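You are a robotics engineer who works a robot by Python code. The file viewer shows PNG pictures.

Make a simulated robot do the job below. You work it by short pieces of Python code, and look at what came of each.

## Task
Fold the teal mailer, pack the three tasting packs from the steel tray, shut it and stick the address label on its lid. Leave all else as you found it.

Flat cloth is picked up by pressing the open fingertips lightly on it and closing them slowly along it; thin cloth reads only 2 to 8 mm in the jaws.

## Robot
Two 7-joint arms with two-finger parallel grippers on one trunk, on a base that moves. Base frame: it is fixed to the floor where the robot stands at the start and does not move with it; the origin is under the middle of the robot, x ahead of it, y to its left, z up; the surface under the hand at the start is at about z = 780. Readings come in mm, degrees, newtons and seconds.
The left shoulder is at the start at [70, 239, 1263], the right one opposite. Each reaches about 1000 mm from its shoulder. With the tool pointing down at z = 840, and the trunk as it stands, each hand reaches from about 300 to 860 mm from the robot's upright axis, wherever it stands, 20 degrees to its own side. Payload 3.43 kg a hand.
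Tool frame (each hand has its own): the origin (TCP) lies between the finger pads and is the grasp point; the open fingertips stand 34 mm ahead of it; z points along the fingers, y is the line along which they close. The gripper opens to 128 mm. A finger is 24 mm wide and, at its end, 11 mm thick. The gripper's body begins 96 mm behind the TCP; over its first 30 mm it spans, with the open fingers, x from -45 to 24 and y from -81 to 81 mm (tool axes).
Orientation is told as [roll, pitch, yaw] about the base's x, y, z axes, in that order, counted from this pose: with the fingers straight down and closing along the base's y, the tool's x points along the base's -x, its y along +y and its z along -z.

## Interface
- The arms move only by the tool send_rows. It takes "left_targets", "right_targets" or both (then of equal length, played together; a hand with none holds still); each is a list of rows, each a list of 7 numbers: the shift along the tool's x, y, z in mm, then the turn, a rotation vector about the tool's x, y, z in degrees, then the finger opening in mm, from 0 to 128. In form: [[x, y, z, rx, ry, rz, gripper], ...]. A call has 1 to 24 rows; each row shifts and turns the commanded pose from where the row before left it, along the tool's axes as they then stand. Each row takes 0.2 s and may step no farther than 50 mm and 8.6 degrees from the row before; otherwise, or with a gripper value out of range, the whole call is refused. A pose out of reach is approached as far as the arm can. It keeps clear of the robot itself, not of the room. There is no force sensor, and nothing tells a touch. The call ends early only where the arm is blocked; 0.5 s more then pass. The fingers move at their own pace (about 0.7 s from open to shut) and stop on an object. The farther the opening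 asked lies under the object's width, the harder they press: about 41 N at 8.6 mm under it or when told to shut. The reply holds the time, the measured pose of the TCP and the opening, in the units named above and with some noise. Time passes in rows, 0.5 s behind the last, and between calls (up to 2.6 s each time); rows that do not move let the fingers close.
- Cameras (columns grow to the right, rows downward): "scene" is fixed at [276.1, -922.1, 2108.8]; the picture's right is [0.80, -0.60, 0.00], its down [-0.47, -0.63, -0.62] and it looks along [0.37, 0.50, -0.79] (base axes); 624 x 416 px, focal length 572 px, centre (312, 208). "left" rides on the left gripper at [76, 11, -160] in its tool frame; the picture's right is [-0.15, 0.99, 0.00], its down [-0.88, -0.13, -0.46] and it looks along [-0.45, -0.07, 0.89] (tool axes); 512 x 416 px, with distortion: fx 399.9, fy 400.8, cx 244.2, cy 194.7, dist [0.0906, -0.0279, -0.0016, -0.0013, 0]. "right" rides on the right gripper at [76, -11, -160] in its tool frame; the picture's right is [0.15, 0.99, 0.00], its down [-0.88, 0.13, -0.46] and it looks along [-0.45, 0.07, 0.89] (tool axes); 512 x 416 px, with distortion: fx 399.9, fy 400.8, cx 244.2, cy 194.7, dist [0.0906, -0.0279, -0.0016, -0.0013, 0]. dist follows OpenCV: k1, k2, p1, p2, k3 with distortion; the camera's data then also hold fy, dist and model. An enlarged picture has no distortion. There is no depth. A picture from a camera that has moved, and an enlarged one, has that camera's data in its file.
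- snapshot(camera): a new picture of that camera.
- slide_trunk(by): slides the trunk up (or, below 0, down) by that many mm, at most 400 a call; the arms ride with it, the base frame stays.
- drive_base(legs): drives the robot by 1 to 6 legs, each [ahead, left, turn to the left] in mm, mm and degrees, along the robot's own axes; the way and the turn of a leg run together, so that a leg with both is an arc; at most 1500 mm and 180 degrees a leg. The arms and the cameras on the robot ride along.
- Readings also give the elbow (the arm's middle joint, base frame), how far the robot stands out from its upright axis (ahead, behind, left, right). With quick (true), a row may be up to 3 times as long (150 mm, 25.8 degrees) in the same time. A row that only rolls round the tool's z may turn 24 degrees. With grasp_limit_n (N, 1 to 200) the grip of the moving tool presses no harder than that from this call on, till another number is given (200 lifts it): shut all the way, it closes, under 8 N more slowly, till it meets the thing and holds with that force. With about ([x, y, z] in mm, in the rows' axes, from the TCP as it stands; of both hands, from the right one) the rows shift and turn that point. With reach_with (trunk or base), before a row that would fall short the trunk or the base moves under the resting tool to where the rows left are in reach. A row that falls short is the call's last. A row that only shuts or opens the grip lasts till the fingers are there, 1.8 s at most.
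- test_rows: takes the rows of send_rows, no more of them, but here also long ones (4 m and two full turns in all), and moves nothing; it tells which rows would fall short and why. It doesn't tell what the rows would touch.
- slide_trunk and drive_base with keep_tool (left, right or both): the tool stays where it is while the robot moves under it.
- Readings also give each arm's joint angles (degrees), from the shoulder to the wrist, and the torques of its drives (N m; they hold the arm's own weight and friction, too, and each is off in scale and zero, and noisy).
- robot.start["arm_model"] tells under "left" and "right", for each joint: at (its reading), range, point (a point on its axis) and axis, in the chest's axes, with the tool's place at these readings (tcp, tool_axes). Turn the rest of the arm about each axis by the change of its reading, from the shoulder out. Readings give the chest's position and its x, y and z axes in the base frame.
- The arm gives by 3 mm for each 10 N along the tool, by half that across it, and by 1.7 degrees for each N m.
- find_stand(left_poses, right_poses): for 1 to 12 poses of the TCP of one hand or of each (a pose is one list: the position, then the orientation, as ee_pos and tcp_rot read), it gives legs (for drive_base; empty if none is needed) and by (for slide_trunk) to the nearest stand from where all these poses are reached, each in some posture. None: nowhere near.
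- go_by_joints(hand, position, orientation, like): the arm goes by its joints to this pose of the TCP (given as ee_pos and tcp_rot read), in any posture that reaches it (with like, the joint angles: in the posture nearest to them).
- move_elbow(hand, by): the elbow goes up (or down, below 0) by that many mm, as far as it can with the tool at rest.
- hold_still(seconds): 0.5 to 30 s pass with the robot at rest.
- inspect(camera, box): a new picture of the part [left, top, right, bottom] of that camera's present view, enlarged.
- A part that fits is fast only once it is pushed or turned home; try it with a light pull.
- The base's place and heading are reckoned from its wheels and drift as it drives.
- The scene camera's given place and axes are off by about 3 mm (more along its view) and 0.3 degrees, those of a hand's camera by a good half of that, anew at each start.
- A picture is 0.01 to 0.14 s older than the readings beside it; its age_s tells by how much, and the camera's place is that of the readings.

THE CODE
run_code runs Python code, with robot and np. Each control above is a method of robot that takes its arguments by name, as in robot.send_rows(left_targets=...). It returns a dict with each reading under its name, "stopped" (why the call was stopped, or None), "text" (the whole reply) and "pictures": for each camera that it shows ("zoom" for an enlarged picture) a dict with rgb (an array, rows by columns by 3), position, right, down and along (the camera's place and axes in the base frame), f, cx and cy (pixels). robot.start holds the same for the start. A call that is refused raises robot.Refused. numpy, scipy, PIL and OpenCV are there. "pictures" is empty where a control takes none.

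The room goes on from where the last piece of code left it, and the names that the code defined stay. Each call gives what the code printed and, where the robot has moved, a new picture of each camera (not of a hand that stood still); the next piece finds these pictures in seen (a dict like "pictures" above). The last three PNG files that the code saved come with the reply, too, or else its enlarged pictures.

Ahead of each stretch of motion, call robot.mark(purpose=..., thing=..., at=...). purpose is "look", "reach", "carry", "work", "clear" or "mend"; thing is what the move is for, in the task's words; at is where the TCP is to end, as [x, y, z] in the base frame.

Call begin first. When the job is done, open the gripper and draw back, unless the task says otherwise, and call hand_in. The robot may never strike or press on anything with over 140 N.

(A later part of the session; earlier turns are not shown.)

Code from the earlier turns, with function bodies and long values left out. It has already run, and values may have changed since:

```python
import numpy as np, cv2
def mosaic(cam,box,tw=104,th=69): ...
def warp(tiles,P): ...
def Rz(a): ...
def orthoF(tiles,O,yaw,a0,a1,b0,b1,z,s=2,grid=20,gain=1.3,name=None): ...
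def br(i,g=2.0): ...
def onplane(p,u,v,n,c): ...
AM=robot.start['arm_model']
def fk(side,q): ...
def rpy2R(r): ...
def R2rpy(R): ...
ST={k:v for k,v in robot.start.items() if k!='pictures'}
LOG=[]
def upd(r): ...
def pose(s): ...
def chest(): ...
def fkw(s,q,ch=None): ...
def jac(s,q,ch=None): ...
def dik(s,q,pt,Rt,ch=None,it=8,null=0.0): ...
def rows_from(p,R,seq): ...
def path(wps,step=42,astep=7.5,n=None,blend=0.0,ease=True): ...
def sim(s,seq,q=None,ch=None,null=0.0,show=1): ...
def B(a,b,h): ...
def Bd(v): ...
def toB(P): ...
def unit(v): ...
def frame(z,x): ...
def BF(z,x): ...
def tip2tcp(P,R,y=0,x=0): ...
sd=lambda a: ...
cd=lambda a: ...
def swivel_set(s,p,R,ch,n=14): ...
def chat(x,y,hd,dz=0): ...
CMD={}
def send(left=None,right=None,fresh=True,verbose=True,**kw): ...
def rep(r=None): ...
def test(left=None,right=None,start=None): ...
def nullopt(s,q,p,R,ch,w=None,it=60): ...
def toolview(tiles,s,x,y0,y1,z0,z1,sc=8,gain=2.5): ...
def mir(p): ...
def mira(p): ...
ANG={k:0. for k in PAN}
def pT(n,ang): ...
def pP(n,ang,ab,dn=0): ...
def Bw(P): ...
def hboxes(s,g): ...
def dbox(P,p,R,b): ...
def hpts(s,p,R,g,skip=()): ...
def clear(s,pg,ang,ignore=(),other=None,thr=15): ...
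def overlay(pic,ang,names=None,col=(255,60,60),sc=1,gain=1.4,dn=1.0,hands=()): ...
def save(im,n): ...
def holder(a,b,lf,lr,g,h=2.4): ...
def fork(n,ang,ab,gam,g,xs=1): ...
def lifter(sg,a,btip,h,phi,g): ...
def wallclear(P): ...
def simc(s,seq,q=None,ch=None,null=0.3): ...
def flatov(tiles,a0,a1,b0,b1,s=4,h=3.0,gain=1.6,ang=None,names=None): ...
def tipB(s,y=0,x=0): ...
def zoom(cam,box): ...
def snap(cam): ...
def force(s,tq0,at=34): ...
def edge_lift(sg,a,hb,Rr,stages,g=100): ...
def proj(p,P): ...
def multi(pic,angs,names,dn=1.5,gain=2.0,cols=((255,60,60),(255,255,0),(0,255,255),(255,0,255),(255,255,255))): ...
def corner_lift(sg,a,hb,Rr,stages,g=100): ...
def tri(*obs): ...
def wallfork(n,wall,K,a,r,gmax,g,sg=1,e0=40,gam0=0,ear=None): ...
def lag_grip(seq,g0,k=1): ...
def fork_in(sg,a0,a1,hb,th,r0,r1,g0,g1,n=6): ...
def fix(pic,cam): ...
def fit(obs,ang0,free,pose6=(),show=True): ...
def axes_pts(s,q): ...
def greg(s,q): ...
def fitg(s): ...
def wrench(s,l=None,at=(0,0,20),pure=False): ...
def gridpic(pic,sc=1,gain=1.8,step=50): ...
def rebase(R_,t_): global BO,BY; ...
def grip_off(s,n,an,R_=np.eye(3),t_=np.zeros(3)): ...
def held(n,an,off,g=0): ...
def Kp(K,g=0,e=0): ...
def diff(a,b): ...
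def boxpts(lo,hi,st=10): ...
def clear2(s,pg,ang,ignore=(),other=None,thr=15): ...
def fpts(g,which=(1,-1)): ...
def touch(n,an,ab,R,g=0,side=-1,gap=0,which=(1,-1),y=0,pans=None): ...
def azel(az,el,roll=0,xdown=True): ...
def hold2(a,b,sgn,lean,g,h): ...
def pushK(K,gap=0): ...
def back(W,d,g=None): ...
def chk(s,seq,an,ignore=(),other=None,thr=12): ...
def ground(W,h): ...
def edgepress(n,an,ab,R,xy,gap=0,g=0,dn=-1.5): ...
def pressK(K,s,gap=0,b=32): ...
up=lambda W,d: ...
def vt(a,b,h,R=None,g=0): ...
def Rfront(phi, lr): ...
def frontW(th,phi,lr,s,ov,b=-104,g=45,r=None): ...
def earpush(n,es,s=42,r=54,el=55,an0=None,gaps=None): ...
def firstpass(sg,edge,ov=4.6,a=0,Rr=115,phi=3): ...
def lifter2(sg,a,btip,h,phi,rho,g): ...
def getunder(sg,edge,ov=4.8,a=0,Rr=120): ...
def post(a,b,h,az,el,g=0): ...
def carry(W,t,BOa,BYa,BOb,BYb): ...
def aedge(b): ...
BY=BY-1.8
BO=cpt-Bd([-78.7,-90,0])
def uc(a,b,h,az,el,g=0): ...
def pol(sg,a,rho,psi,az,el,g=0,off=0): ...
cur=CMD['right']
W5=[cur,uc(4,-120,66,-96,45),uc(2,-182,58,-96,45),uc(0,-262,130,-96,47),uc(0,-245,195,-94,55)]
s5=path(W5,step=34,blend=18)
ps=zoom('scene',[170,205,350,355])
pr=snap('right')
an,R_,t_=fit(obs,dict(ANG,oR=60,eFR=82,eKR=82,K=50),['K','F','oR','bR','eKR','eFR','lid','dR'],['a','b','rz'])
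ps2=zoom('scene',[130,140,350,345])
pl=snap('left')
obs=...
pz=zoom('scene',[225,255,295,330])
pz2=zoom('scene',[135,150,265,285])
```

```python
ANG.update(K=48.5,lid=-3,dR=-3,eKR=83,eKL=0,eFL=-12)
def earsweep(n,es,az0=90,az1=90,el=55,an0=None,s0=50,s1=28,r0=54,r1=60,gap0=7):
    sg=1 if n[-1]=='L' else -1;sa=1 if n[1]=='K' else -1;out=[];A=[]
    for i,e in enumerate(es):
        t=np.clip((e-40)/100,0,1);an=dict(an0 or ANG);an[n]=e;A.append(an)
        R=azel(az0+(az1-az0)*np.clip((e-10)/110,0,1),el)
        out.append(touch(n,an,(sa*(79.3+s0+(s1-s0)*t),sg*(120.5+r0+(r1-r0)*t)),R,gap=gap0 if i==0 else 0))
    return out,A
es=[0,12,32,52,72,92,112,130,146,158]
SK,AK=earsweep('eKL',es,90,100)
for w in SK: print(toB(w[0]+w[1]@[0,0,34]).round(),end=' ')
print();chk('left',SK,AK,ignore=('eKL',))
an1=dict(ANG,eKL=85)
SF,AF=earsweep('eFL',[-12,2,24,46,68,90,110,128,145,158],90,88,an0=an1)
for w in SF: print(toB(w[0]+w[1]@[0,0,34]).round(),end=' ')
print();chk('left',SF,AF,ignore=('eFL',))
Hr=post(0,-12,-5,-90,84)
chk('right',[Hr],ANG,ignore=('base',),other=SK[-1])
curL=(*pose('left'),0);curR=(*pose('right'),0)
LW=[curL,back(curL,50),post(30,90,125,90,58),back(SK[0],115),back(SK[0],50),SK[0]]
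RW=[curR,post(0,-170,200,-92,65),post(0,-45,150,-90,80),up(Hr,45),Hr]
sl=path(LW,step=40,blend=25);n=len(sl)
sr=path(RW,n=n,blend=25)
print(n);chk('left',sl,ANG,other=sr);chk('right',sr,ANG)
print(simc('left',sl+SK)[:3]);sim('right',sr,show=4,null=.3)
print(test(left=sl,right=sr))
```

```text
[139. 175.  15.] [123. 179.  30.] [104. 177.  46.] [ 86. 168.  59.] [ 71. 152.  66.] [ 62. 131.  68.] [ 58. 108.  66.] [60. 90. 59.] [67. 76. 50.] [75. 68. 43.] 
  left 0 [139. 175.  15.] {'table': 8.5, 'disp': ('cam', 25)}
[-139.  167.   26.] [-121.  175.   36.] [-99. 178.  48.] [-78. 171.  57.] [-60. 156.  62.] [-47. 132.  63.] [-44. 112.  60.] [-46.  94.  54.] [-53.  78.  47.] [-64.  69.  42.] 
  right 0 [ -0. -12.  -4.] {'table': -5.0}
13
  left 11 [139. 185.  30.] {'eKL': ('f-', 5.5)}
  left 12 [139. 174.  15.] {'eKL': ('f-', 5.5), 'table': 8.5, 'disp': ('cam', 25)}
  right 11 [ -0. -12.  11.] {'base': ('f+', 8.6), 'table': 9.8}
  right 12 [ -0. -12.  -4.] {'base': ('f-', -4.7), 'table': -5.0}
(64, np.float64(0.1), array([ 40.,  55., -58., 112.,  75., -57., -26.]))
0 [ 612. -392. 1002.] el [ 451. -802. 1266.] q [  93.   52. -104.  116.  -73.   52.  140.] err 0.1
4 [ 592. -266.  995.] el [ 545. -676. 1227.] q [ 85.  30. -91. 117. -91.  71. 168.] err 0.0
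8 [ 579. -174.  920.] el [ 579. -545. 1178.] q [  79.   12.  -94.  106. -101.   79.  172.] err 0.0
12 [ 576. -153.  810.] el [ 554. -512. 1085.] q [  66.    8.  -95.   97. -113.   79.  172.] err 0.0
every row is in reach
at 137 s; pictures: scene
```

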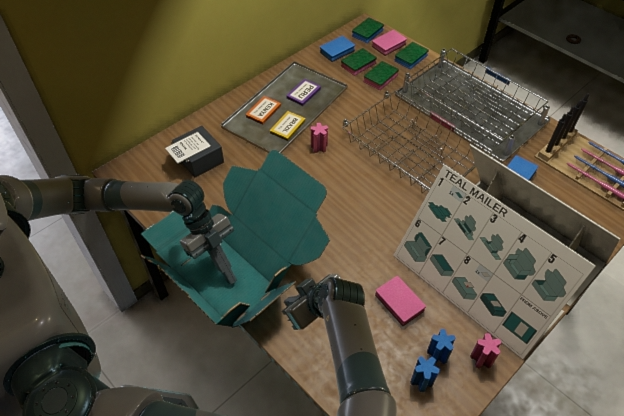

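```python
for az,el in[(90,55),(75,55),(60,55),(105,55),(120,55),(90,65),(75,65),(90,72)]:
    SK,AK=earsweep('eKL',es,az,100,el=el)
    LW=[curL,back(curL,50),post(30,90,125,90,58),back(SK[0],115),back(SK[0],50),SK[0]]
    sl=path(LW,step=40,blend=25)
    o=[]
    for nl in(0,0.3):
        c=simc('left',sl,null=nl);o.append((c[0],fkw('left',c[2])[2][3].round()))
    print(az,el,o,c[2])
for l in LOG[-60::4]: print(l['time_s'],l['left_ee_pos'],l['left_elbow'],l['left_joint angles'],round(wallclear(np.array(l['left_elbow']))))
```

```text
90 55 [(90, array([ 336.,  301., 1013.])), (64, array([ 351.,  321., 1053.]))] [ 37.  53. -47.  89.  93. -68. -64.]
75 55 [(106, array([ 369.,  283., 1017.])), (76, array([ 379.,  301., 1050.]))] [ 41.  49. -47.  81.  95. -80. -80.]
60 55 [(114, array([ 410.,  259., 1028.])), (82, array([ 415.,  274., 1051.]))] [ 46.  44. -48.  73.  94. -90. -94.]
105 55 [(82, array([ 307.,  307., 1002.])), (54, array([ 323.,  340., 1060.]))] [ 33.  57. -48.  97.  86. -57. -44.]
120 55 [(89, array([289., 308., 994.])), (55, array([ 319.,  344., 1064.]))] [ 33.  58. -51. 101.  74. -49. -22.]
90 65 [(103, array([ 355.,  294., 1019.])), (75, array([ 370.,  320., 1070.]))] [ 43.  53. -54.  93.  84. -71. -54.]
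75 65 [(113, array([ 381.,  282., 1026.])), (81, array([ 392.,  305., 1069.]))] [ 46.  50. -54.  87.  87. -79. -71.]
90 72 [(114, array([ 374.,  287., 1026.])), (81, array([ 387.,  314., 1078.]))] [ 47.  52. -59.  94.  78. -75. -47.]
3.3 [188.3, 660.0, 980.5] [-21.8, 601.1, 1480.3] [24.7, 127.3, -75.2, 121.8, 104.8, -37.3, -7.2] 322
15.1 [870.4, -26.4, 822.9] [598.9, 184.2, 1055.4] [54.1, 30.0, -59.3, 80.6, 60.5, -92.9, 28.4] 280
23.4 [868.7, -33.1, 826.8] [602.9, 182.2, 1056.4] [54.4, 29.4, -59.8, 81.3, 60.0, -93.8, 29.8] 283
35.1 [856.2, -2.1, 842.3] [555.7, 214.0, 1018.1] [45.0, 32.9, -37.3, 61.6, 96.3, -91.3, -52.7] 245
49.9 [865.7, 5.3, 826.0] [588.0, 171.7, 1023.7] [48.8, 26.6, -34.1, 39.0, 99.9, -99.3, -107.2] 291
68.4 [739.1, 97.0, 817.9] [451.8, 321.5, 1042.0] [32.8, 52.1, -40.4, 94.4, 82.6, -85.9, -78.5] 126
85.5 [686.4, -143.8, 817.9] [429.1, 182.1, 974.6] [39.5, 28.7, -45.9, 92.6, 71.4, -82.9, -53.8] 261
103.1 [686.4, -143.9, 817.9] [425.9, 178.5, 971.8] [39.5, 28.8, -45.8, 92.7, 71.5, -83.0, -53.8] 264
117.8 [586.1, -150.7, 818.3] [354.9, 219.7, 942.3] [27.2, 34.7, -44.6, 116.7, 59.1, -79.9, -28.1] 215
132.0 [581.0, -144.8, 818.3] [348.9, 228.0, 948.4] [26.5, 35.6, -44.3, 116.9, 60.0, -79.4, -28.5] 206
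at 137 s; pictures: none, as the robot has not moved
```

```python
def Rpl(sg,tau,xs=-1,lean=0):
    z=np.array([sd(lean),-sg*sd(tau)*cd(lean),-cd(tau)*cd(lean)]);return BF(z,(xs,0,0))
def tp(a,b,h,R,g=0): return tip2tcp(B(a,b,h),R),R,g
SK,AK=earsweep('eKL',es,85,100,el=57)
Lp={'Kear':SK[0],'Kend':SK[-1],'Fear':SF[0],'Fend':SF[-1],'piano':tp(0,124,95,azel(90,90)),'lift':uc(-66,268,-30,105,50),'lift2':uc(-20,200,70,100,50),'pl45':tp(0,170,90,Rpl(1,50)),'pl0':tp(0,120,30,Rpl(1,0))}
Rp={'hov':post(0,-120,200,-70,70),'hold':post(0,-12,-5,-50,84),'up':tp(0,-150,200,Rpl(-1,20,1)),'pl45':tp(-10,-200,90,Rpl(-1,50,1)),'pl45b':tp(-10,-140,60,Rpl(-1,45,1)),'pl0':tp(-10,-120,30,Rpl(-1,0,1))}
for (x,y,hd) in[(90,-245,0),(90,-345,0),(110,-400,0),(130,-345,-10),(130,-400,7)]:
    ch=chat(x,y,hd);print('base',x,y,hd)
    for s,D in(('left',Lp),('right',Rp)):
        cur=(*pose(s),0);q=np.array(ST[s+'_joint angles'],float)
        q,_=dik(s,q,cur[0],cur[1],ch,it=30)
        for k,w in D.items():
            sq=path([cur,w],ease=False)
            for (p,R,g) in sq: q,e=dik(s,q,p,R,ch,null=0.1)
            pts=fkw(s,q,ch)[2];cur=w
            print('  ',s,k,q.round(),round(e,1),'el',pts[3].round(),round(min(wallclear(pts[3]+(pts[5]-pts[3])*t) for t in(0,.3,.6,1))) if s=='left' else '')
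```

```text
base 90 -245 0
   left Kear [ 39.  51. -47.  86.  91. -73. -68.] 0.0 el [ 359.  312. 1055.] 124
   left Kend [ 37.  52. -53. 112.  73. -63. -26.] 0.0 el [ 348.  315. 1050.] 119
   left Fear [ 16.  79. -60. 134.  72. -38. -36.] 0.0 el [ 207.  409. 1167.] 113
   left Fend [ 30.  61. -59. 129.  72. -56. -28.] 0.0 el [ 294.  353. 1072.] 82
   left piano [ 57.  49. -69. 126.  70. -98.  -9.] 0.0 el [ 424.  294. 1108.] 149
   left lift [ 13.  83. -64. 112. 116. -21. -78.] 0.0 el [ 194.  414. 1187.] 86
   left lift2 [ 23.  81. -55. 121.  98. -37. -51.] 0.0 el [ 216.  411. 1185.] 80
   left pl45 [ 22.  73. -45. 113. 114. -48.  19.] 0.0 el [ 236.  396. 1137.] 84
   left pl0 [ 48.  46. -68. 122.  61. -96.  77.] 0.0 el [ 404.  283. 1061.] 158
   right hov [  97.   28. -104.  110.  -74.   62.  138.] 0.0 el [ 552. -658. 1307.] 
   right hold [  78.    4. -110.   92.  -99.   66.  132.] 0.0 el [ 579. -484. 1165.] 
   right up [ 86.  35. -91. 117. -88.  70.  72.] 0.0 el [ 529. -706. 1241.] 
   right pl45 [ 57.  51. -80. 107. -70.  49.  27.] 0.0 el [ 413. -798. 1109.] 
   right pl45b [ 59.  43. -85. 108. -84.  46.  42.] 0.0 el [ 449. -756. 1095.] 
   right pl0 [  72.   18.  -98.  107. -110.   83.   83.] 0.0 el [ 556. -591. 1134.] 
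base 90 -345 0
   left Kear [ 37.  54. -41.  75.  96. -79. -82.] 0.0 el [ 342.  228. 1066.] 205
   left Kend [ 30.  60. -44. 106.  84. -62. -42.] 0.0 el [ 301.  251. 1073.] 181
   left Fear [  5.  90. -51. 124. 102. -31. -70.] 0.0 el [ 183.  321. 1242.] 175
   left Fend [ 19.  71. -47. 123.  87. -53. -48.] 0.0 el [ 235.  291. 1122.] 164
   left piano [ 47.  60. -57. 124.  71. -97. -24.] 0.0 el [ 348.  250. 1117.] 183
   left lift [   5.   86.  -56.   98.  144.  -31. -108.] 0.0 el [ 184.  318. 1210.] 133
   left lift2 [ 16.  87. -49. 109. 122. -40. -79.] 0.0 el [ 193.  319. 1227.] 146
   left pl45 [ 17.  79. -41. 101. 129. -56.   0.] 0.0 el [ 215.  309. 1172.] 145
   left pl0 [ 41.  58. -59. 120.  63. -91.  64.] 0.0 el [ 340.  241. 1087.] 192
   right hov [  98.   14. -105.  102.  -72.   59.  143.] 0.0 el [ 580. -662. 1318.] 
   right hold [  79.  -10. -113.   77.  -91.   64.  130.] 0.0 el [ 567. -479. 1176.] 
   right up [ 90.  21. -95. 111. -88.  66.  80.] 0.0 el [ 571. -713. 1260.] 
   right pl45 [ 61.  40. -86. 107. -80.  43.  41.] 0.0 el [ 468. -837. 1099.] 
   right pl45b [ 62.  31. -90. 105. -93.  43.  55.] 0.0 el [ 500. -781. 1087.] 
   right pl0 [  75.    5. -101.   96. -106.   80.   86.] 0.0 el [ 574. -589. 1148.] 
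base 110 -400 0
   left Kear [ 34.  57. -38.  71.  98. -81. -89.] 0.0 el [ 343.  188. 1075.] 245
   left Kend [ 24.  65. -39. 105.  90. -61. -50.] 0.0 el [ 286.  218. 1094.] 216
   left Fear [  2.  96. -54. 119. 123. -28. -94.] 0.0 el [ 199.  266. 1286.] 204
   left Fend [ 12.  79. -43. 121.  96. -48. -60.] 0.0 el [ 226.  254. 1170.] 200
   left piano [ 40.  67. -50. 125.  72. -94. -31.] 0.0 el [ 317.  224. 1135.] 207
   left lift [   7.   88.  -62.   91.  156.  -37. -122.] 0.0 el [ 201.  265. 1224.] 154
   left lift2 [ 17.  92. -55. 103. 136. -42. -95.] 0.0 el [ 202.  267. 1257.] 180
   left pl45 [ 17.  84. -46.  96. 139. -58. -11.] 0.0 el [ 223.  261. 1206.] 178
   left pl0 [ 36.  65. -55. 121.  65. -87.  58.] 0.0 el [ 315.  216. 1112.] 215
   right hov [  99.    7. -105.  100.  -73.   58.  148.] 0.0 el [ 606. -664. 1321.] 
   right hold [  79.  -18. -114.   70.  -88.   64.  130.] 0.0 el [ 569. -479. 1175.] 
   right up [ 91.  14. -96. 109. -90.  64.  86.] 0.0 el [ 604. -714. 1267.] 
   right pl45 [ 62.  35. -89. 109. -88.  40.  53.] 0.0 el [ 511. -857. 1093.] 
   right pl45b [  62.   25.  -90.  106. -100.   43.   65.] 0.0 el [ 535. -793. 1075.] 
   right pl0 [  75.   -3. -101.   92. -106.   80.   89.] 0.0 el [ 590. -590. 1145.] 
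base 130 -345 -10
   left Kear [ 11.  73. -30.  89. 108. -64. -83.] 0.0 el [ 365.  267. 1135.] 168
   left Kend [  7.  80. -36. 118.  88. -42. -38.] 0.0 el [ 351.  282. 1175.] 152
   left Fear [  24.  102.  -92.  129.  128.  -11. -101.] 0.0 el [ 289.  300. 1318.] 135
   left Fend [ 12.  91. -60. 131.  85. -25. -46.] 0.0 el [ 335.  296. 1251.] 136
   left piano [ 29.  79. -47. 137.  71. -85. -17.] 0.0 el [ 384.  274. 1182.] 165
   left lift [  78.  101. -142.  102.  164.  -28. -134.] 5.6 el [ 248.  306. 1252.] 134
   left lift2 [  58.  104. -106.  115.  139.  -30.  -99.] 0.0 el [ 247.  305. 1295.] 145
   left pl45 [ 38.  99. -85. 109. 158. -41. -28.] 0.0 el [ 298.  302. 1291.] 131
   left pl0 [ 28.  76. -56. 132.  62. -79.  73.] 0.0 el [ 390.  265. 1156.] 174
   right hov [  99.    3. -105.  101.  -71.   58.  142.] 0.0 el [ 578. -660. 1325.] 
   right hold [  79.  -22. -116.   75.  -89.   63.  129.] 0.0 el [ 562. -477. 1180.] 
   right up [ 91.  10. -96. 109. -87.  64.  80.] 0.0 el [ 571. -712. 1269.] 
   right pl45 [ 64.  30. -90. 106. -81.  44.  42.] 0.0 el [ 468. -838. 1092.] 
   right pl45b [ 64.  21. -94. 104. -93.  43.  56.] 0.0 el [ 500. -782. 1083.] 
   right pl0 [  76.   -6. -104.   94. -105.   79.   86.] 0.0 el [ 573. -588. 1154.] 
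base 130 -400 7
   left Kear [ 42.  50. -44.  70.  95. -83. -88.] 0.0 el [ 342.  184. 1064.] 248
   left Kend [ 32.  58. -45. 104.  87. -66. -49.] 0.0 el [ 280.  211. 1068.] 224
   left Fear [  6.  89. -48. 119. 109. -40. -81.] 0.0 el [ 144.  272. 1232.] 218
   left Fend [ 20.  70. -46. 120.  92. -58. -58.] 0.0 el [ 202.  247. 1117.] 219
   left piano [ 48.  60. -57. 124.  71. -97. -32.] 0.0 el [ 316.  222. 1117.] 210
   left lift [   7.   82.  -50.   91.  135.  -43. -105.] 0.0 el [ 151.  266. 1181.] 155
   left lift2 [ 16.  82. -43. 103. 120. -52. -83.] 0.0 el [ 164.  269. 1195.] 186
   left pl45 [ 20.  73. -39.  95. 125. -67.  -1.] 0.0 el [ 195.  255. 1140.] 184
   left pl0 [ 41.  58. -59. 120.  64. -91.  56.] 0.0 el [ 308.  211. 1086.] 221
   right hov [  98.   16. -104.  109.  -79.   58.  158.] 0.0 el [ 655. -667. 1314.] 
   right hold [  78.   -9. -111.   80.  -95.   65.  140.] 0.0 el [ 621. -483. 1167.] 
   right up [ 89.  22. -94. 118. -94.  67.  95.] 0.0 el [ 651. -713. 1253.] 
   right pl45 [ 58.  44. -86. 117. -97.  38.  61.] 0.0 el [ 543. -867. 1089.] 
   right pl45b [  55.   34.  -84.  114. -110.   45.   73.] 0.0 el [ 563. -801. 1053.] 
   right pl0 [  70.    6.  -96.  100. -111.   86.   95.] 0.0 el [ 631. -591. 1116.]
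at 137 s; pictures: none, as the robot has not moved
```

```python
curL=CMD['left'];curR=(*pose('right'),0)
mL=(*pose('left'),0)
LW=[curL,up(curL,25),post(20,50,100,90,60),post(50,125,135,88,60)]
RW=[curR,post(0,-190,200,-85,62),post(0,-75,150,-65,76)]
sl=path(LW,step=40,blend=22);n=len(sl);sr=path(RW,n=n,blend=25)
print(n);chk('left',sl,ANG,other=sr);chk('right',sr,ANG);print(simc('left',sl,null=.2)[:3])
robot.mark(purpose='reach',thing='left ears of the teal mailer (right hand to hold its floor)',at=[float(x) for x in sl[-1][0]])
r=send(left=sl,right=sr,fresh={'left':False,'right':True})
r=upd(robot.drive_base(legs=[[0,-100,0]],keep_tool='both'));rep(r)
pl=snap('left');pr=snap('right');ps2=zoom('scene',[130,140,350,345])
save(overlay(ps2,ANG,sc=2,gain=1.8),'s.png');save(overlay(pl,ANG,sc=2,gain=1.8,hands=('left',)),'l.png');save(overlay(pr,ANG,sc=2,gain=1.8,hands=('right',)),'r.png')
```

```text
7
(74, np.float64(0.0), array([ 48.,  62., -54., 118.,  90., -72., -36.]))
t 139.8 stopped None
["left joints allow a turn about the tool's z of: [130.0, -210.0]", "right joints allow a turn about the tool's z of: [60.0, -310.0]"]
left [605.4  12.4 949.3] B [ 53.6 144.  169.3] rpy [0.2, -30.6, -83.5] g 0.1 err [ 3.   2.1 -1.1] 0.7deg 
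   q [32.6, 53.7, -30.1, 118.7, 84.8, -86.0, -36.7] el [335.8, 334.2, 1049.3] tq [14.72, 13.49, 8.63, 3.7, 0.12, -0.2, 0.05]
right [ 588.1 -219.6  964.5] B [  2.5 -82.9 184.5] rpy [0.0, -14.1, 123.8] g 0.0 err [-1.  -0.5 -1.4] 0.4deg 
   q [101.5, 16.5, -114.8, 108.8, -76.4, 55.0, 140.3] el [576.2, -577.5, 1330.7] tq [26.89, -0.49, 9.42, -1.58, 0.15, -0.23, -0.03]
base [90.1, -245.2, -0.4] chest [100.5, -240.9, 1258.5]
t 142.5 stopped None
left [603.8  12.2 946.3] B [ 51.9 144.1 166.3] rpy [0.2, -30.6, -83.5] g 0.1 err [ 1.3  2.1 -4.1] 0.7deg 
   q [26.9, 63.4, -24.3, 111.2, 93.2, -83.5, -51.4] el [285.4, 274.8, 1090.0] tq [14.22, 16.72, 8.95, 2.56, 0.07, -0.47, 0.04]
right [ 587.6 -219.5  966.3] B [  2.  -82.8 186.3] rpy [0.0, -14.0, 123.9] g 0.0 err [-1.4 -0.3  0.4] 0.5deg 
   q [99.6, 4.0, -111.7, 98.4, -74.2, 56.4, 143.0] el [588.9, -587.1, 1317.7] tq [27.02, 0.33, 9.28, -1.57, -0.02, -0.43, 0.05]
base [93.4, -344.8, 0.0] chest [100.0, -341.1, 1260.6]
at 143 s; pictures: scene, right, left, s.png, l.png, r.png
```

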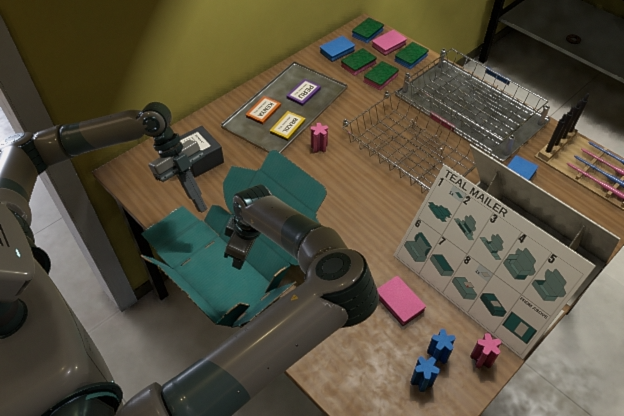

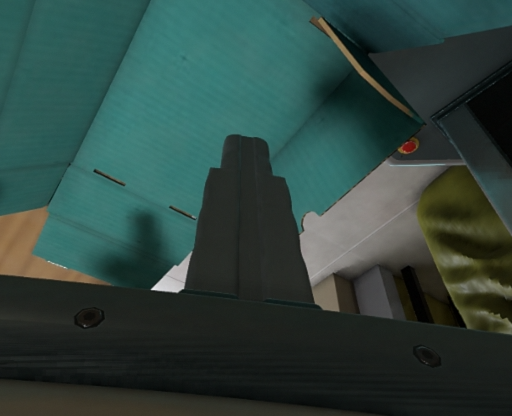

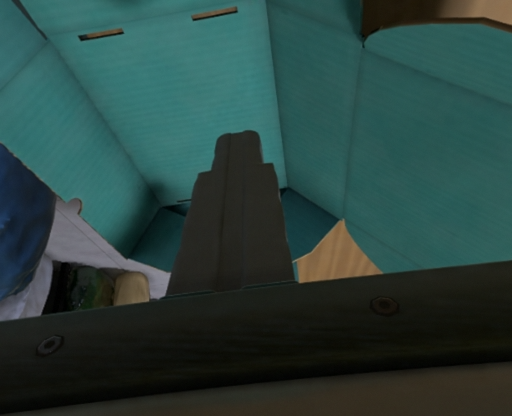

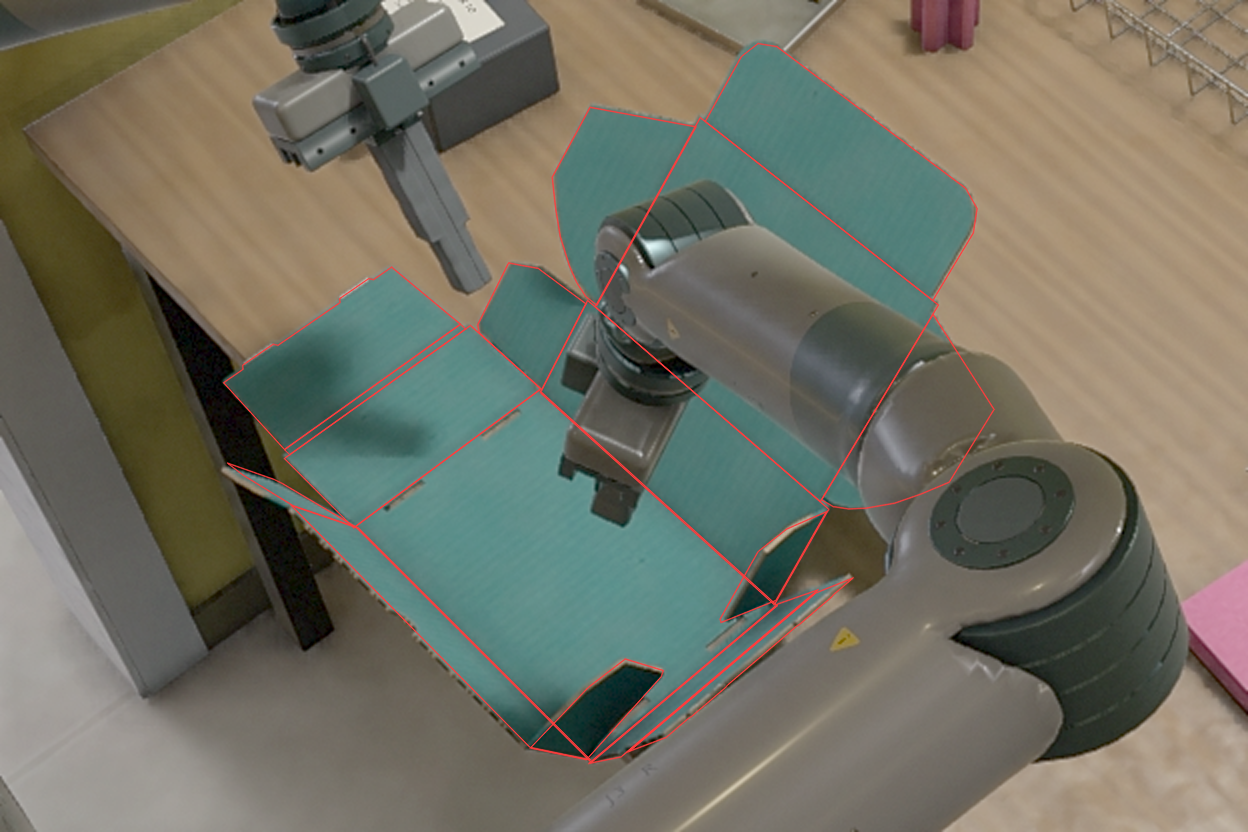

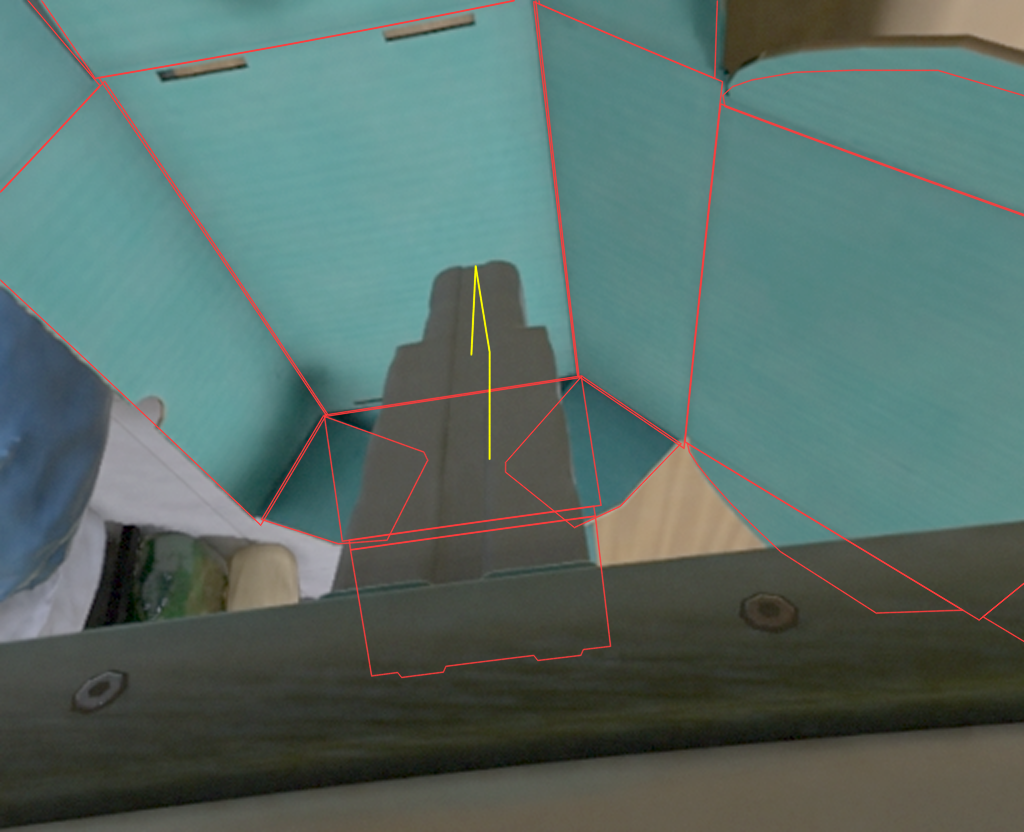

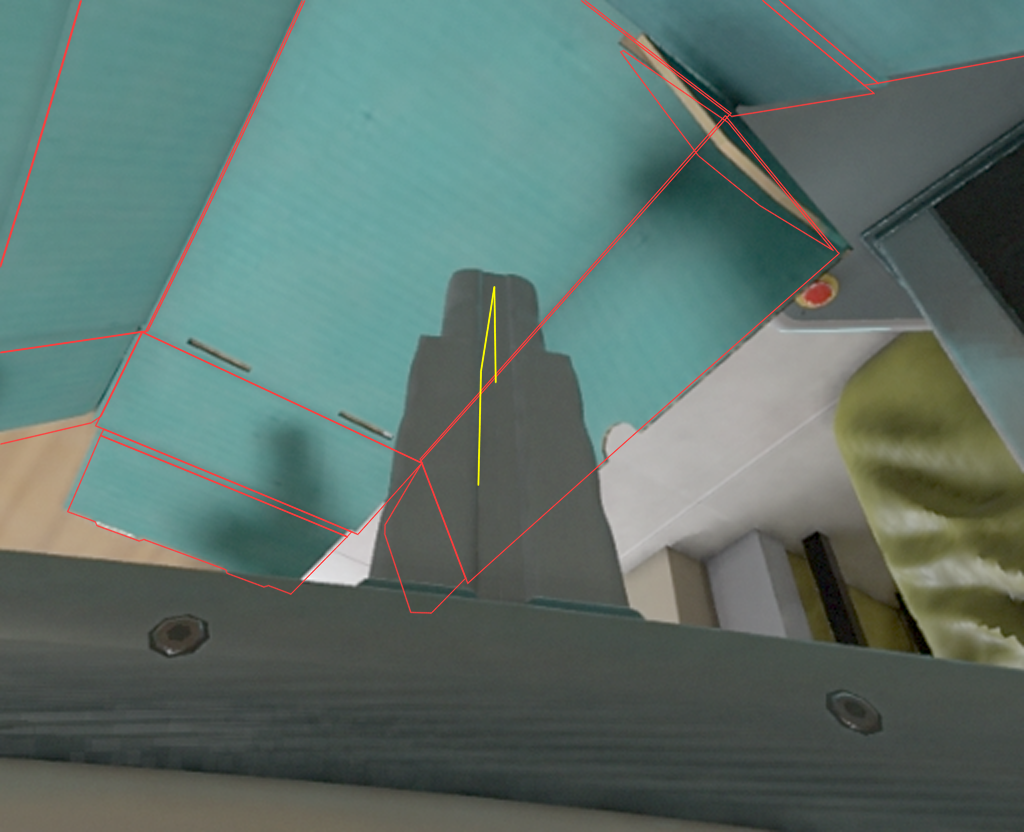

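```python
ANG['dL']=24
SK,AK=earsweep('eKL',[0,14,34,54,74,94,113,130,146,158],85,100,el=57)
Hr=post(4,-8,-5,-50,84)
curL=(*pose('left'),0);curR=(*pose('right'),0)
LW=[curL,post(85,205,125,86,58),back(SK[0],95),back(SK[0],45),SK[0]]
sl=path(LW,step=36,blend=20);n=len(sl)
RW=[curR,up(Hr,70),up(Hr,14)]
sr=path(RW,n=n-2,blend=25)+[up(Hr,4),Hr]
print(n);chk('left',sl,ANG,other=sr);chk('right',sr,ANG);chk('left',SK,AK,ignore=('eKL',),other=Hr)
print(simc('left',sl+SK,null=.1)[:3])
print(test(left=sl+SK,right=sr))
robot.mark(purpose='work',thing='back left ear of the teal mailer (fold it in)',at=[float(x) for x in SK[-1][0]])
r=send(left=sl+SK,right=sr)
print(wrench('right',pure=True),wrench('left',pure=True))
pl=snap('left');pr=snap('right');ps2=zoom('scene',[150,170,300,310])
an=dict(ANG,eKL=158)
save(overlay(ps2,an,sc=2,gain=1.8),'s.png');save(overlay(pl,an,sc=2,gain=1.8,hands=('left',)),'l.png');save(overlay(pr,an,sc=2,gain=1.8,hands=('right',)),'r.png')
```

```text
9
  left 7 [140. 182.  27.] {'eKL': ('f-', 6.0)}
  left 8 [139. 175.  16.] {'eKL': ('f-', 6.0), 'table': 9.0}
  right 6 [ 4. -8. 10.] {'base': ('f-', 7.6), 'table': 9.0}
  right 7 [ 4. -8.  0.] {'base': ('f+', -2.2), 'table': -1.0}
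  right 8 [ 4. -8. -4.] {'base': ('f-', -4.8), 'table': -5.0}
  left 0 [139. 175.  16.] {'table': 9.0}
  left 6 [ 58. 108.  65.] {'other': ('f-r', 54)}
  left 7 [60. 91. 59.] {'other': ('f-r', 42)}
  left 8 [67. 76. 50.] {'other': ('f-r', 34)}
  left 9 [75. 68. 43.] {'other': ('f-r', 32)}
(153, np.float64(0.0), array([ 30.,  61., -45., 108.,  84., -62., -40.]))
every row is in reach
t 147.5 stopped None
["left joints allow a turn about the tool's z of: [130.0, -230.0]", "right joints allow a turn about the tool's z of: [40.0, -300.0]"]
left [632.3 -42.2 853.2] B [72.2 86.1 73.2] rpy [0.2, -33.0, -71.6] g 0.1 err [ 0.6 -0.3  1.8] 0.2deg 
   q [21.3, 53.6, -27.8, 108.5, 78.5, -73.1, -41.5] el [294.3, 227.4, 1021.7] tq [15.33, 14.8, 8.56, 4.31, 0.2, -0.27, -0.01]
right [ 583.4 -148.4  817.4] B [  8.3 -11.8  37.4] rpy [-0.2, -5.6, 138.2] g 0.0 err [ 2.  -1.1  7.3] 0.5deg 
   q [86.5, -13.0, -120.1, 78.4, -82.8, 56.7, 130.8] el [572.5, -461.9, 1216.7] tq [18.01, -2.6, 3.11, -1.69, -0.63, -1.07, -0.02]
base [93.4, -344.7, 0.0] chest [97.1, -341.8, 1259.4]
(array([  2.6,   4.2, -21.5]), array([0., 0., 0.])) (array([-0.2, -0.3,  0.3]), array([ 0.,  0., -0.]))
at 147 s; pictures: scene, right, left, s.png, l.png, r.png
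```

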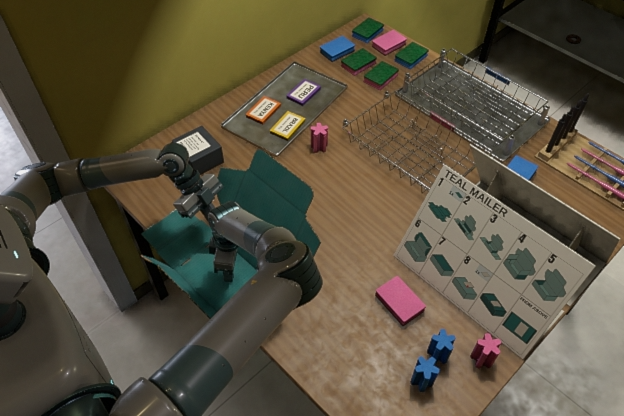

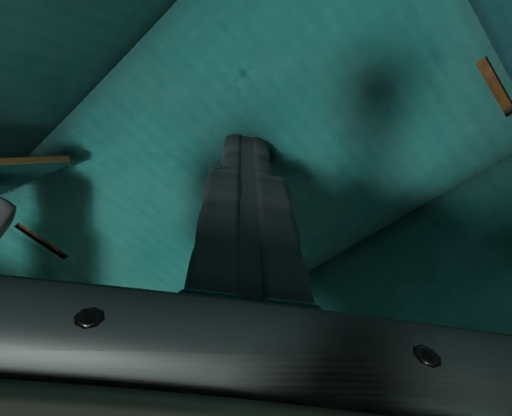

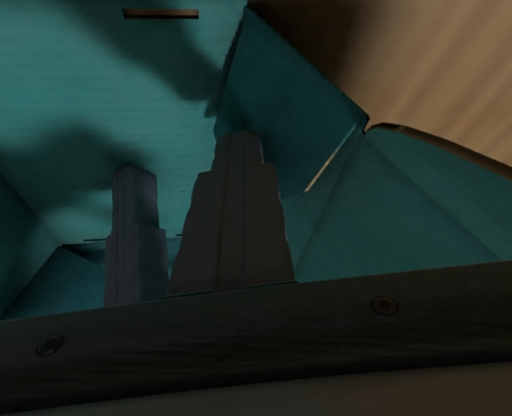

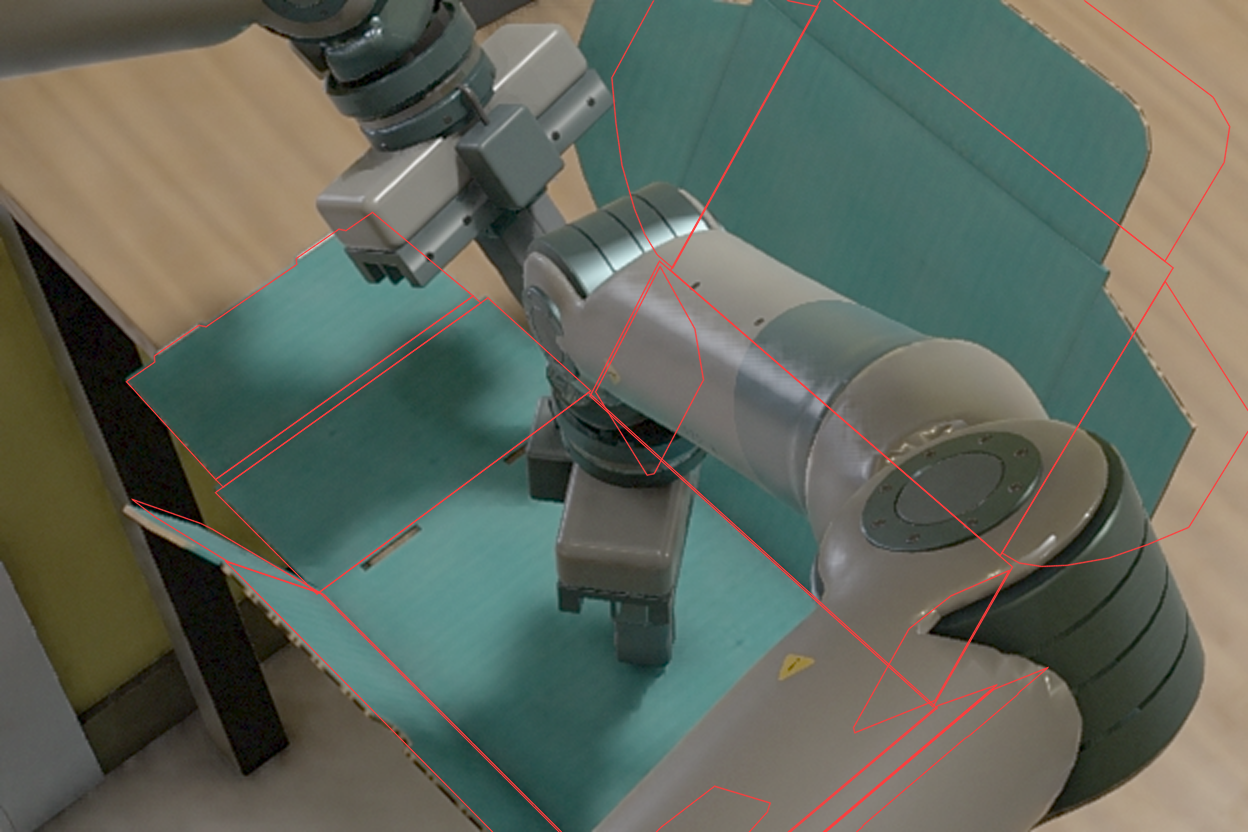

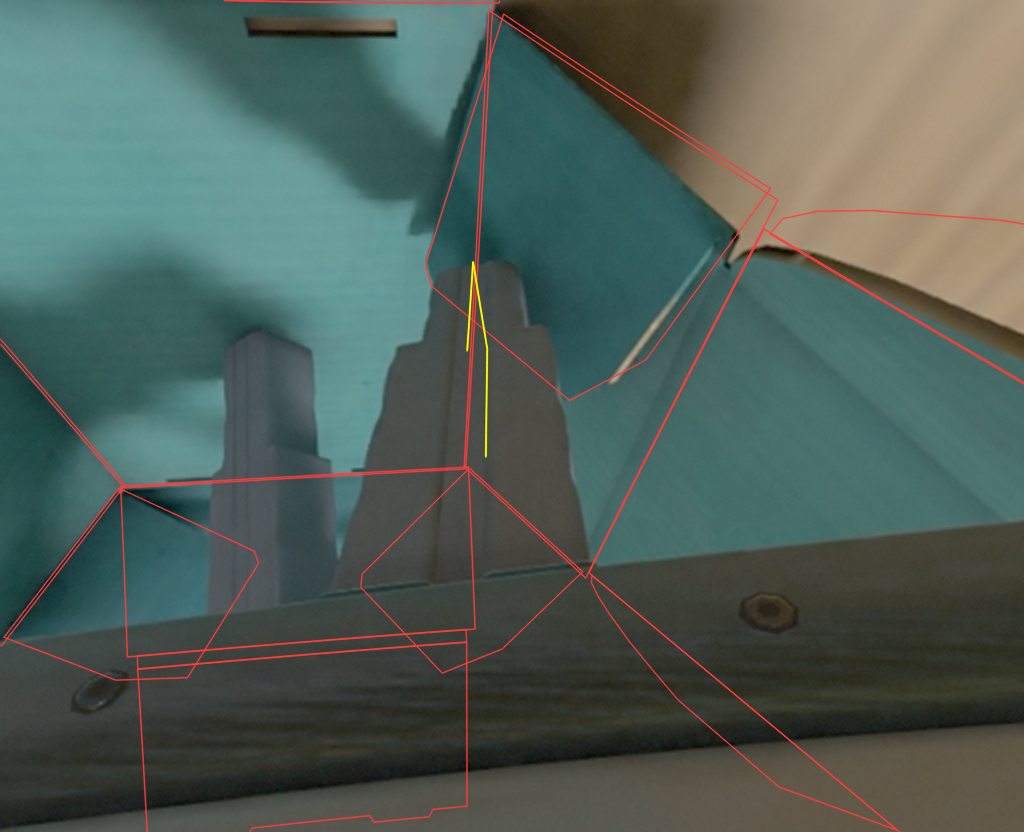

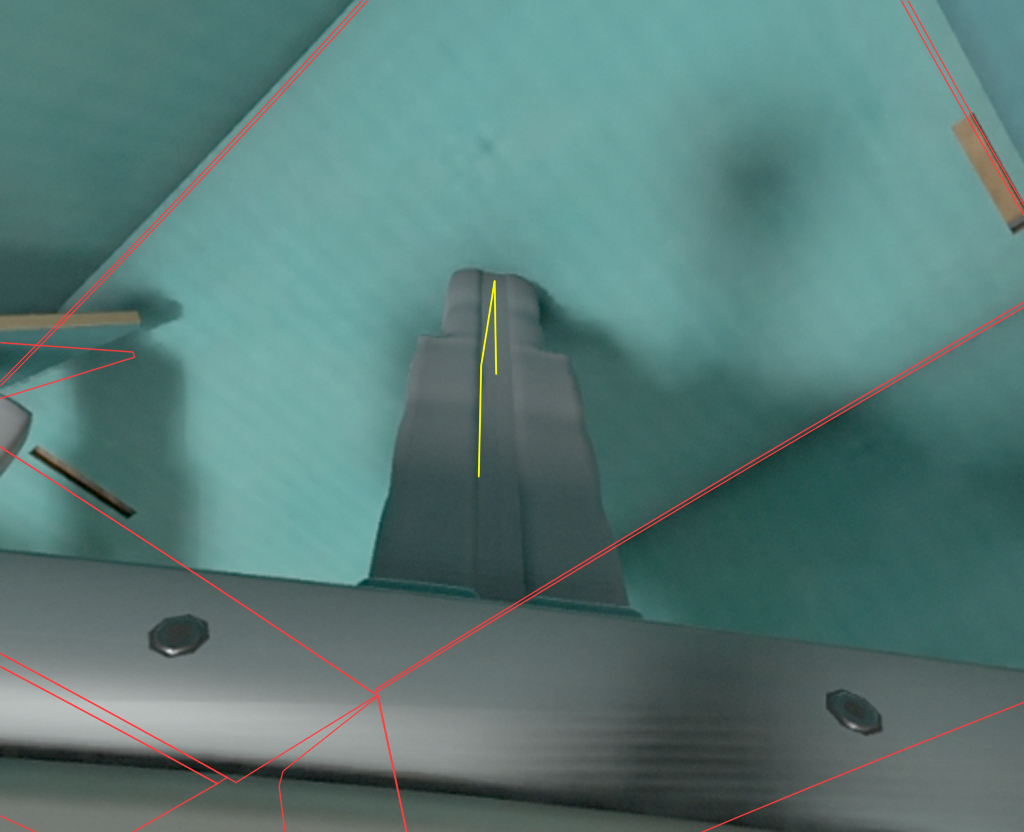

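```python
obs=[(pl,737/2,235/2,'K',(157,120.5),-1.5),(pl,613/2,382/2,'eKL',(139,195),0),(pr,140/2,317/2,'eKL',(84,195),0),(ps2,1108/2,270/2,'lid',(309,-112.5),0),(ps2,1194/2,428/2,'dR',(279,-181),0),(ps2,127/2,512/2,'eFL',(-139,195),0),(ps2,224/2,565/2,'F',(-157,120.5),0)]
an,_,_=fit(obs,dict(ANG,K=60,eKL=160),['K','eKL','lid','F','eFL'])
ANG.update(an)
```

```text
{'K': 54.4, 'eKL': 170.6, 'lid': 6.8, 'F': 61.1, 'eFL': -15.6} res [5.5 8.1 5.9 4.6 3.6 1.1 0.8]
at 147 s; pictures: none, as the robot has not moved
```

```python
obs+=[(pl,247/2,27/2,'base',(25.5,116.5),1.5),(pl,397/2,28/2,'base',(58,116.5),1.5),(pr,35/2,452/2,'base',(58,116.5),1.5),(pr,132/2,515/2,'base',(25.5,116.5),1.5),(pr,963/2,121/2,'base',(-25.5,-116.5),1.5),(pl,168/2,481/2,'base',(-58,-116.5),1.5),(ps2,128/2,381/2,'iL',(-73.3,284.5),1.5)]
an,R_,t_=fit(obs,dict(ANG,K=60,eKL=160),['K','eKL','lid','F','eFL'],['a','b','rz'])
for o in obs:
    P=Bw(R_@pP(o[3],an,o[4],o[5])+t_);print(o[3],o[4],(np.array(o[1:3])*2).round(),(proj(o[0],P[None])[0]*2).round())
ps3=zoom('scene',[190,135,340,290]);save(overlay(ps3,an,sc=2,gain=1.8),'s.png')
save(overlay(pl,an,sc=2,gain=2.2),'l.png')
```

```text
{'K': 54.7, 'eKL': 170.1, 'lid': 7.0, 'F': 60.9, 'eFL': -15.3, 'a': 0.9, 'b': -0.3, 'rz': 0.2} res [5.6 8.  6.  4.  3.5 0.4 0.1 0.8 0.4 1.5 1.9 3.9 1.5 1.1]
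K (157, 120.5) [737. 235.] [759. 213.]
eKL (139, 195) [613. 382.] [583. 385.]
eKL (84, 195) [140. 317.] [129. 294.]
lid (309, -112.5) [1108.  270.] [1104.  279.]
dR (279, -181) [1194.  428.] [1202.  427.]
eFL (-139, 195) [127. 512.] [126. 512.]
F (-157, 120.5) [224. 565.] [224. 565.]
base (25.5, 116.5) [247.  27.] [251.  28.]
base (58, 116.5) [397.  28.] [399.  29.]
base (58, 116.5) [ 35. 452.] [ 40. 455.]
base (25.5, 116.5) [132. 515.] [137. 519.]
base (-25.5, -116.5) [963. 121.] [942. 125.]
base (-58, -116.5) [168. 481.] [171. 480.]
iL (-73.3, 284.5) [128. 381.] [125. 381.]
at 147 s; pictures: s.png, l.png
```

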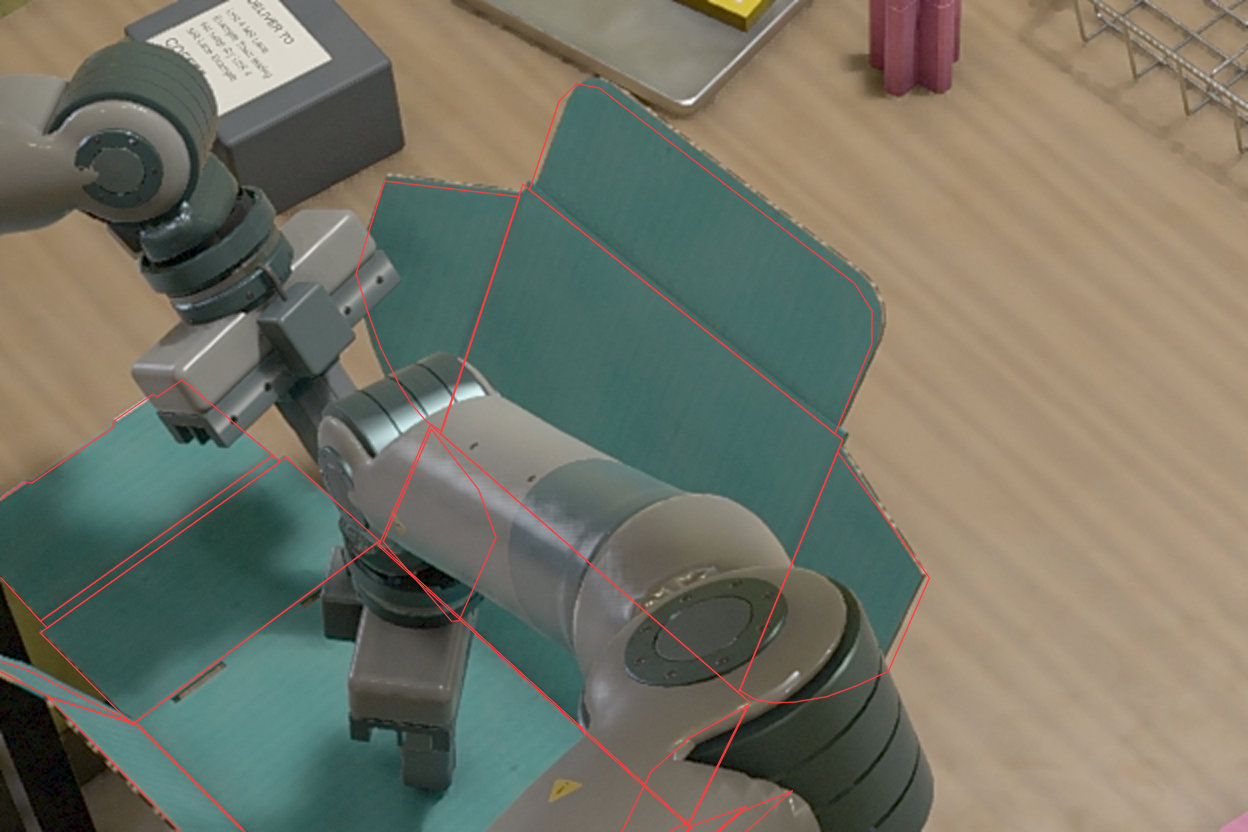

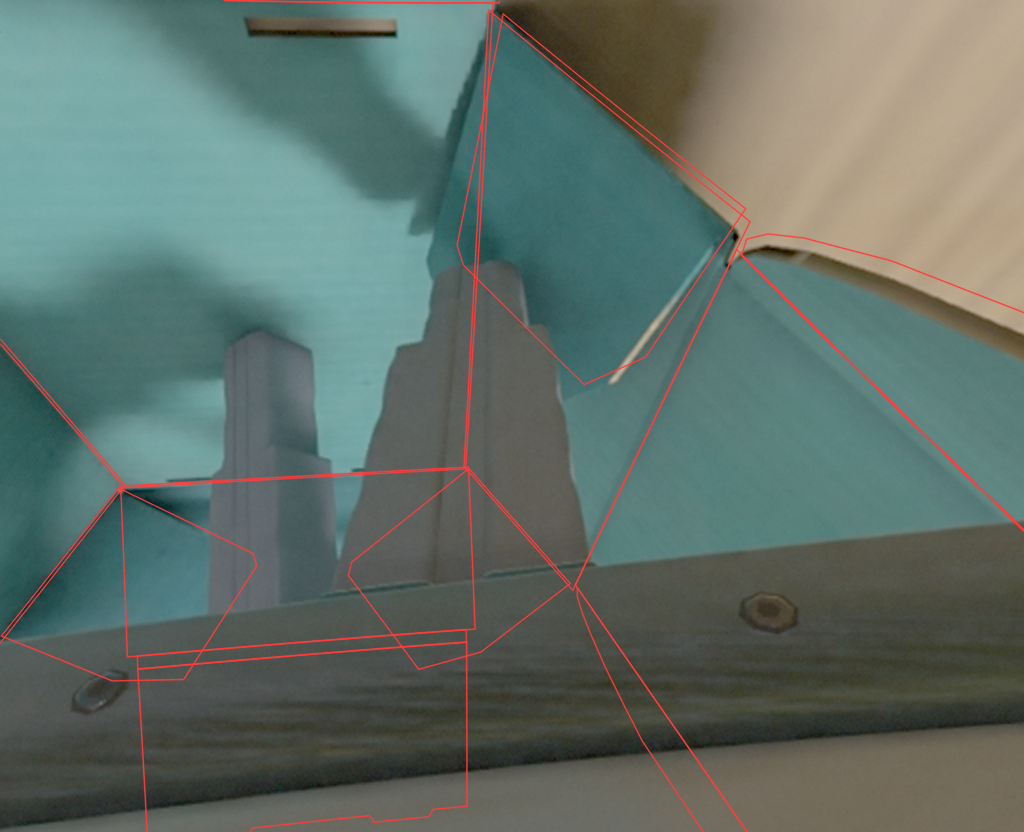

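```python
obs[1]=(pl,613/2,382/2,'eKL',(151,170),0)
an,R_,t_=fit(obs,dict(ANG,K=60,eKL=160),['K','eKL','lid','F','eFL'],['a','b','rz'])
ANG.update(an);rebase(R_,t_)
an1=dict(ANG,eKL=85,F=63)
SF,AF=earsweep('eFL',[-17,0,22,44,66,88,108,127,144,157],90,88,an0=an1,el=56)
curL=CMD['left']
LW=[curL,tp(35,85,52,azel(98,57)),tp(0,112,62,azel(95,57)),tp(-12,190,72,azel(92,56)),tp(-55,228,78,azel(90,56)),back(SF[0],72),back(SF[0],30),SF[0]]
sl=path(LW,step=40,blend=14);n=len(sl)
print(n);chk('left',sl,an1,other=Hr);chk('left',SF,AF,ignore=('eFL',),other=Hr)
print(simc('left',sl+SF,null=.1)[:3])
print(test(left=sl+SF))
```

```text
{'K': 60.4, 'eKL': 165.6, 'lid': -1.6, 'F': 60.5, 'eFL': -15.4, 'a': 1.3, 'b': -0.4, 'rz': 0.2} res [0.9 1.8 0.9 3.6 2.8 0.2 0.  1.3 0.9 1.1 1.5 3.9 1.7 0.7]
11
  left 0 [53. 77. 48.] {'eKL': ('f+r', 3.3), 'dL': ('body', 9.8), 'other': ('f-r', 38)}
  left 1 [20. 97. 56.] {'eKL': ('f+', 7.0), 'other': ('f+r', 53)}
  left 9 [-143.  173.   40.] {'eFL': ('f+', 8.0)}
  left 10 [-143.  163.   25.] {'eFL': ('f+', 8.0)}
  left 8 [-52.  79.  47.] {'other': ('body', 52)}
  left 9 [-62.  70.  42.] {'other': ('body', 46)}
(144, np.float64(0.0), array([ 22.,  72., -49., 124.,  85., -53., -46.]))
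every row is in reach
at 147 s; pictures: scene
```

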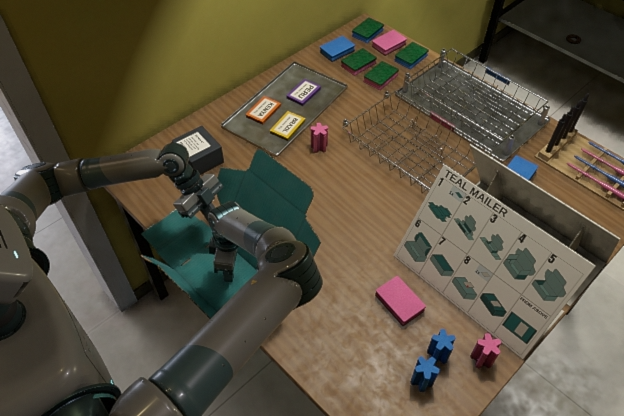

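```python
robot.mark(purpose='work',thing='front left ear of the teal mailer (fold it in)',at=[float(x) for x in SF[-1][0]])
r=send(left=sl+SF,fresh=False)
print(wrench('right',pure=True),wrench('left',pure=True))
pl=snap('left');pr=snap('right');ps2=zoom('scene',[150,170,300,310])
an=dict(ANG,eKL=86,eFL=158,F=64)
save(overlay(ps2,an,sc=2,gain=1.8),'s.png');save(overlay(pl,an,sc=2,gain=1.8,hands=('left',)),'l.png');save(overlay(pr,an,sc=2,gain=1.8,hands=('right',)),'r.png')
```

```text
t 152.4 stopped None
["left joints allow a turn about the tool's z of: [120.0, -220.0]"]
left [501.4 -59.5 853.1] B [-60.9  88.7  73.1] rpy [0.1, -34.0, -83.5] g 0.1 err [ 0.3 -0.   3.1] 0.1deg 
   q [5.4, 64.1, -24.8, 125.0, 82.3, -65.7, -46.5] el [215.5, 274.9, 1063.2] tq [8.55, 17.3, 7.63, 4.12, 0.15, -0.25, 0.1]
right [ 583.4 -148.4  817.4] B [  7.  -11.5  37.4] rpy [-0.2, -5.6, 138.2] g 0.0 err [ 2.  -1.1  7.3] 0.5deg 
   q [86.6, -13.0, -120.0, 78.5, -82.7, 56.8, 130.7] el [574.4, -458.6, 1219.1] tq [18.06, -2.88, 2.96, -1.82, -0.6, -0.96, -0.03]
base [93.4, -344.7, 0.0] chest [97.2, -341.9, 1258.2]
(array([  2.5,   3.9, -21.4]), array([-0.,  0.,  0.])) (array([-0.1, -1. , -1.1]), array([-0.,  0.,  0.]))
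at 152 s; pictures: scene, left, s.png, l.png, r.png
```

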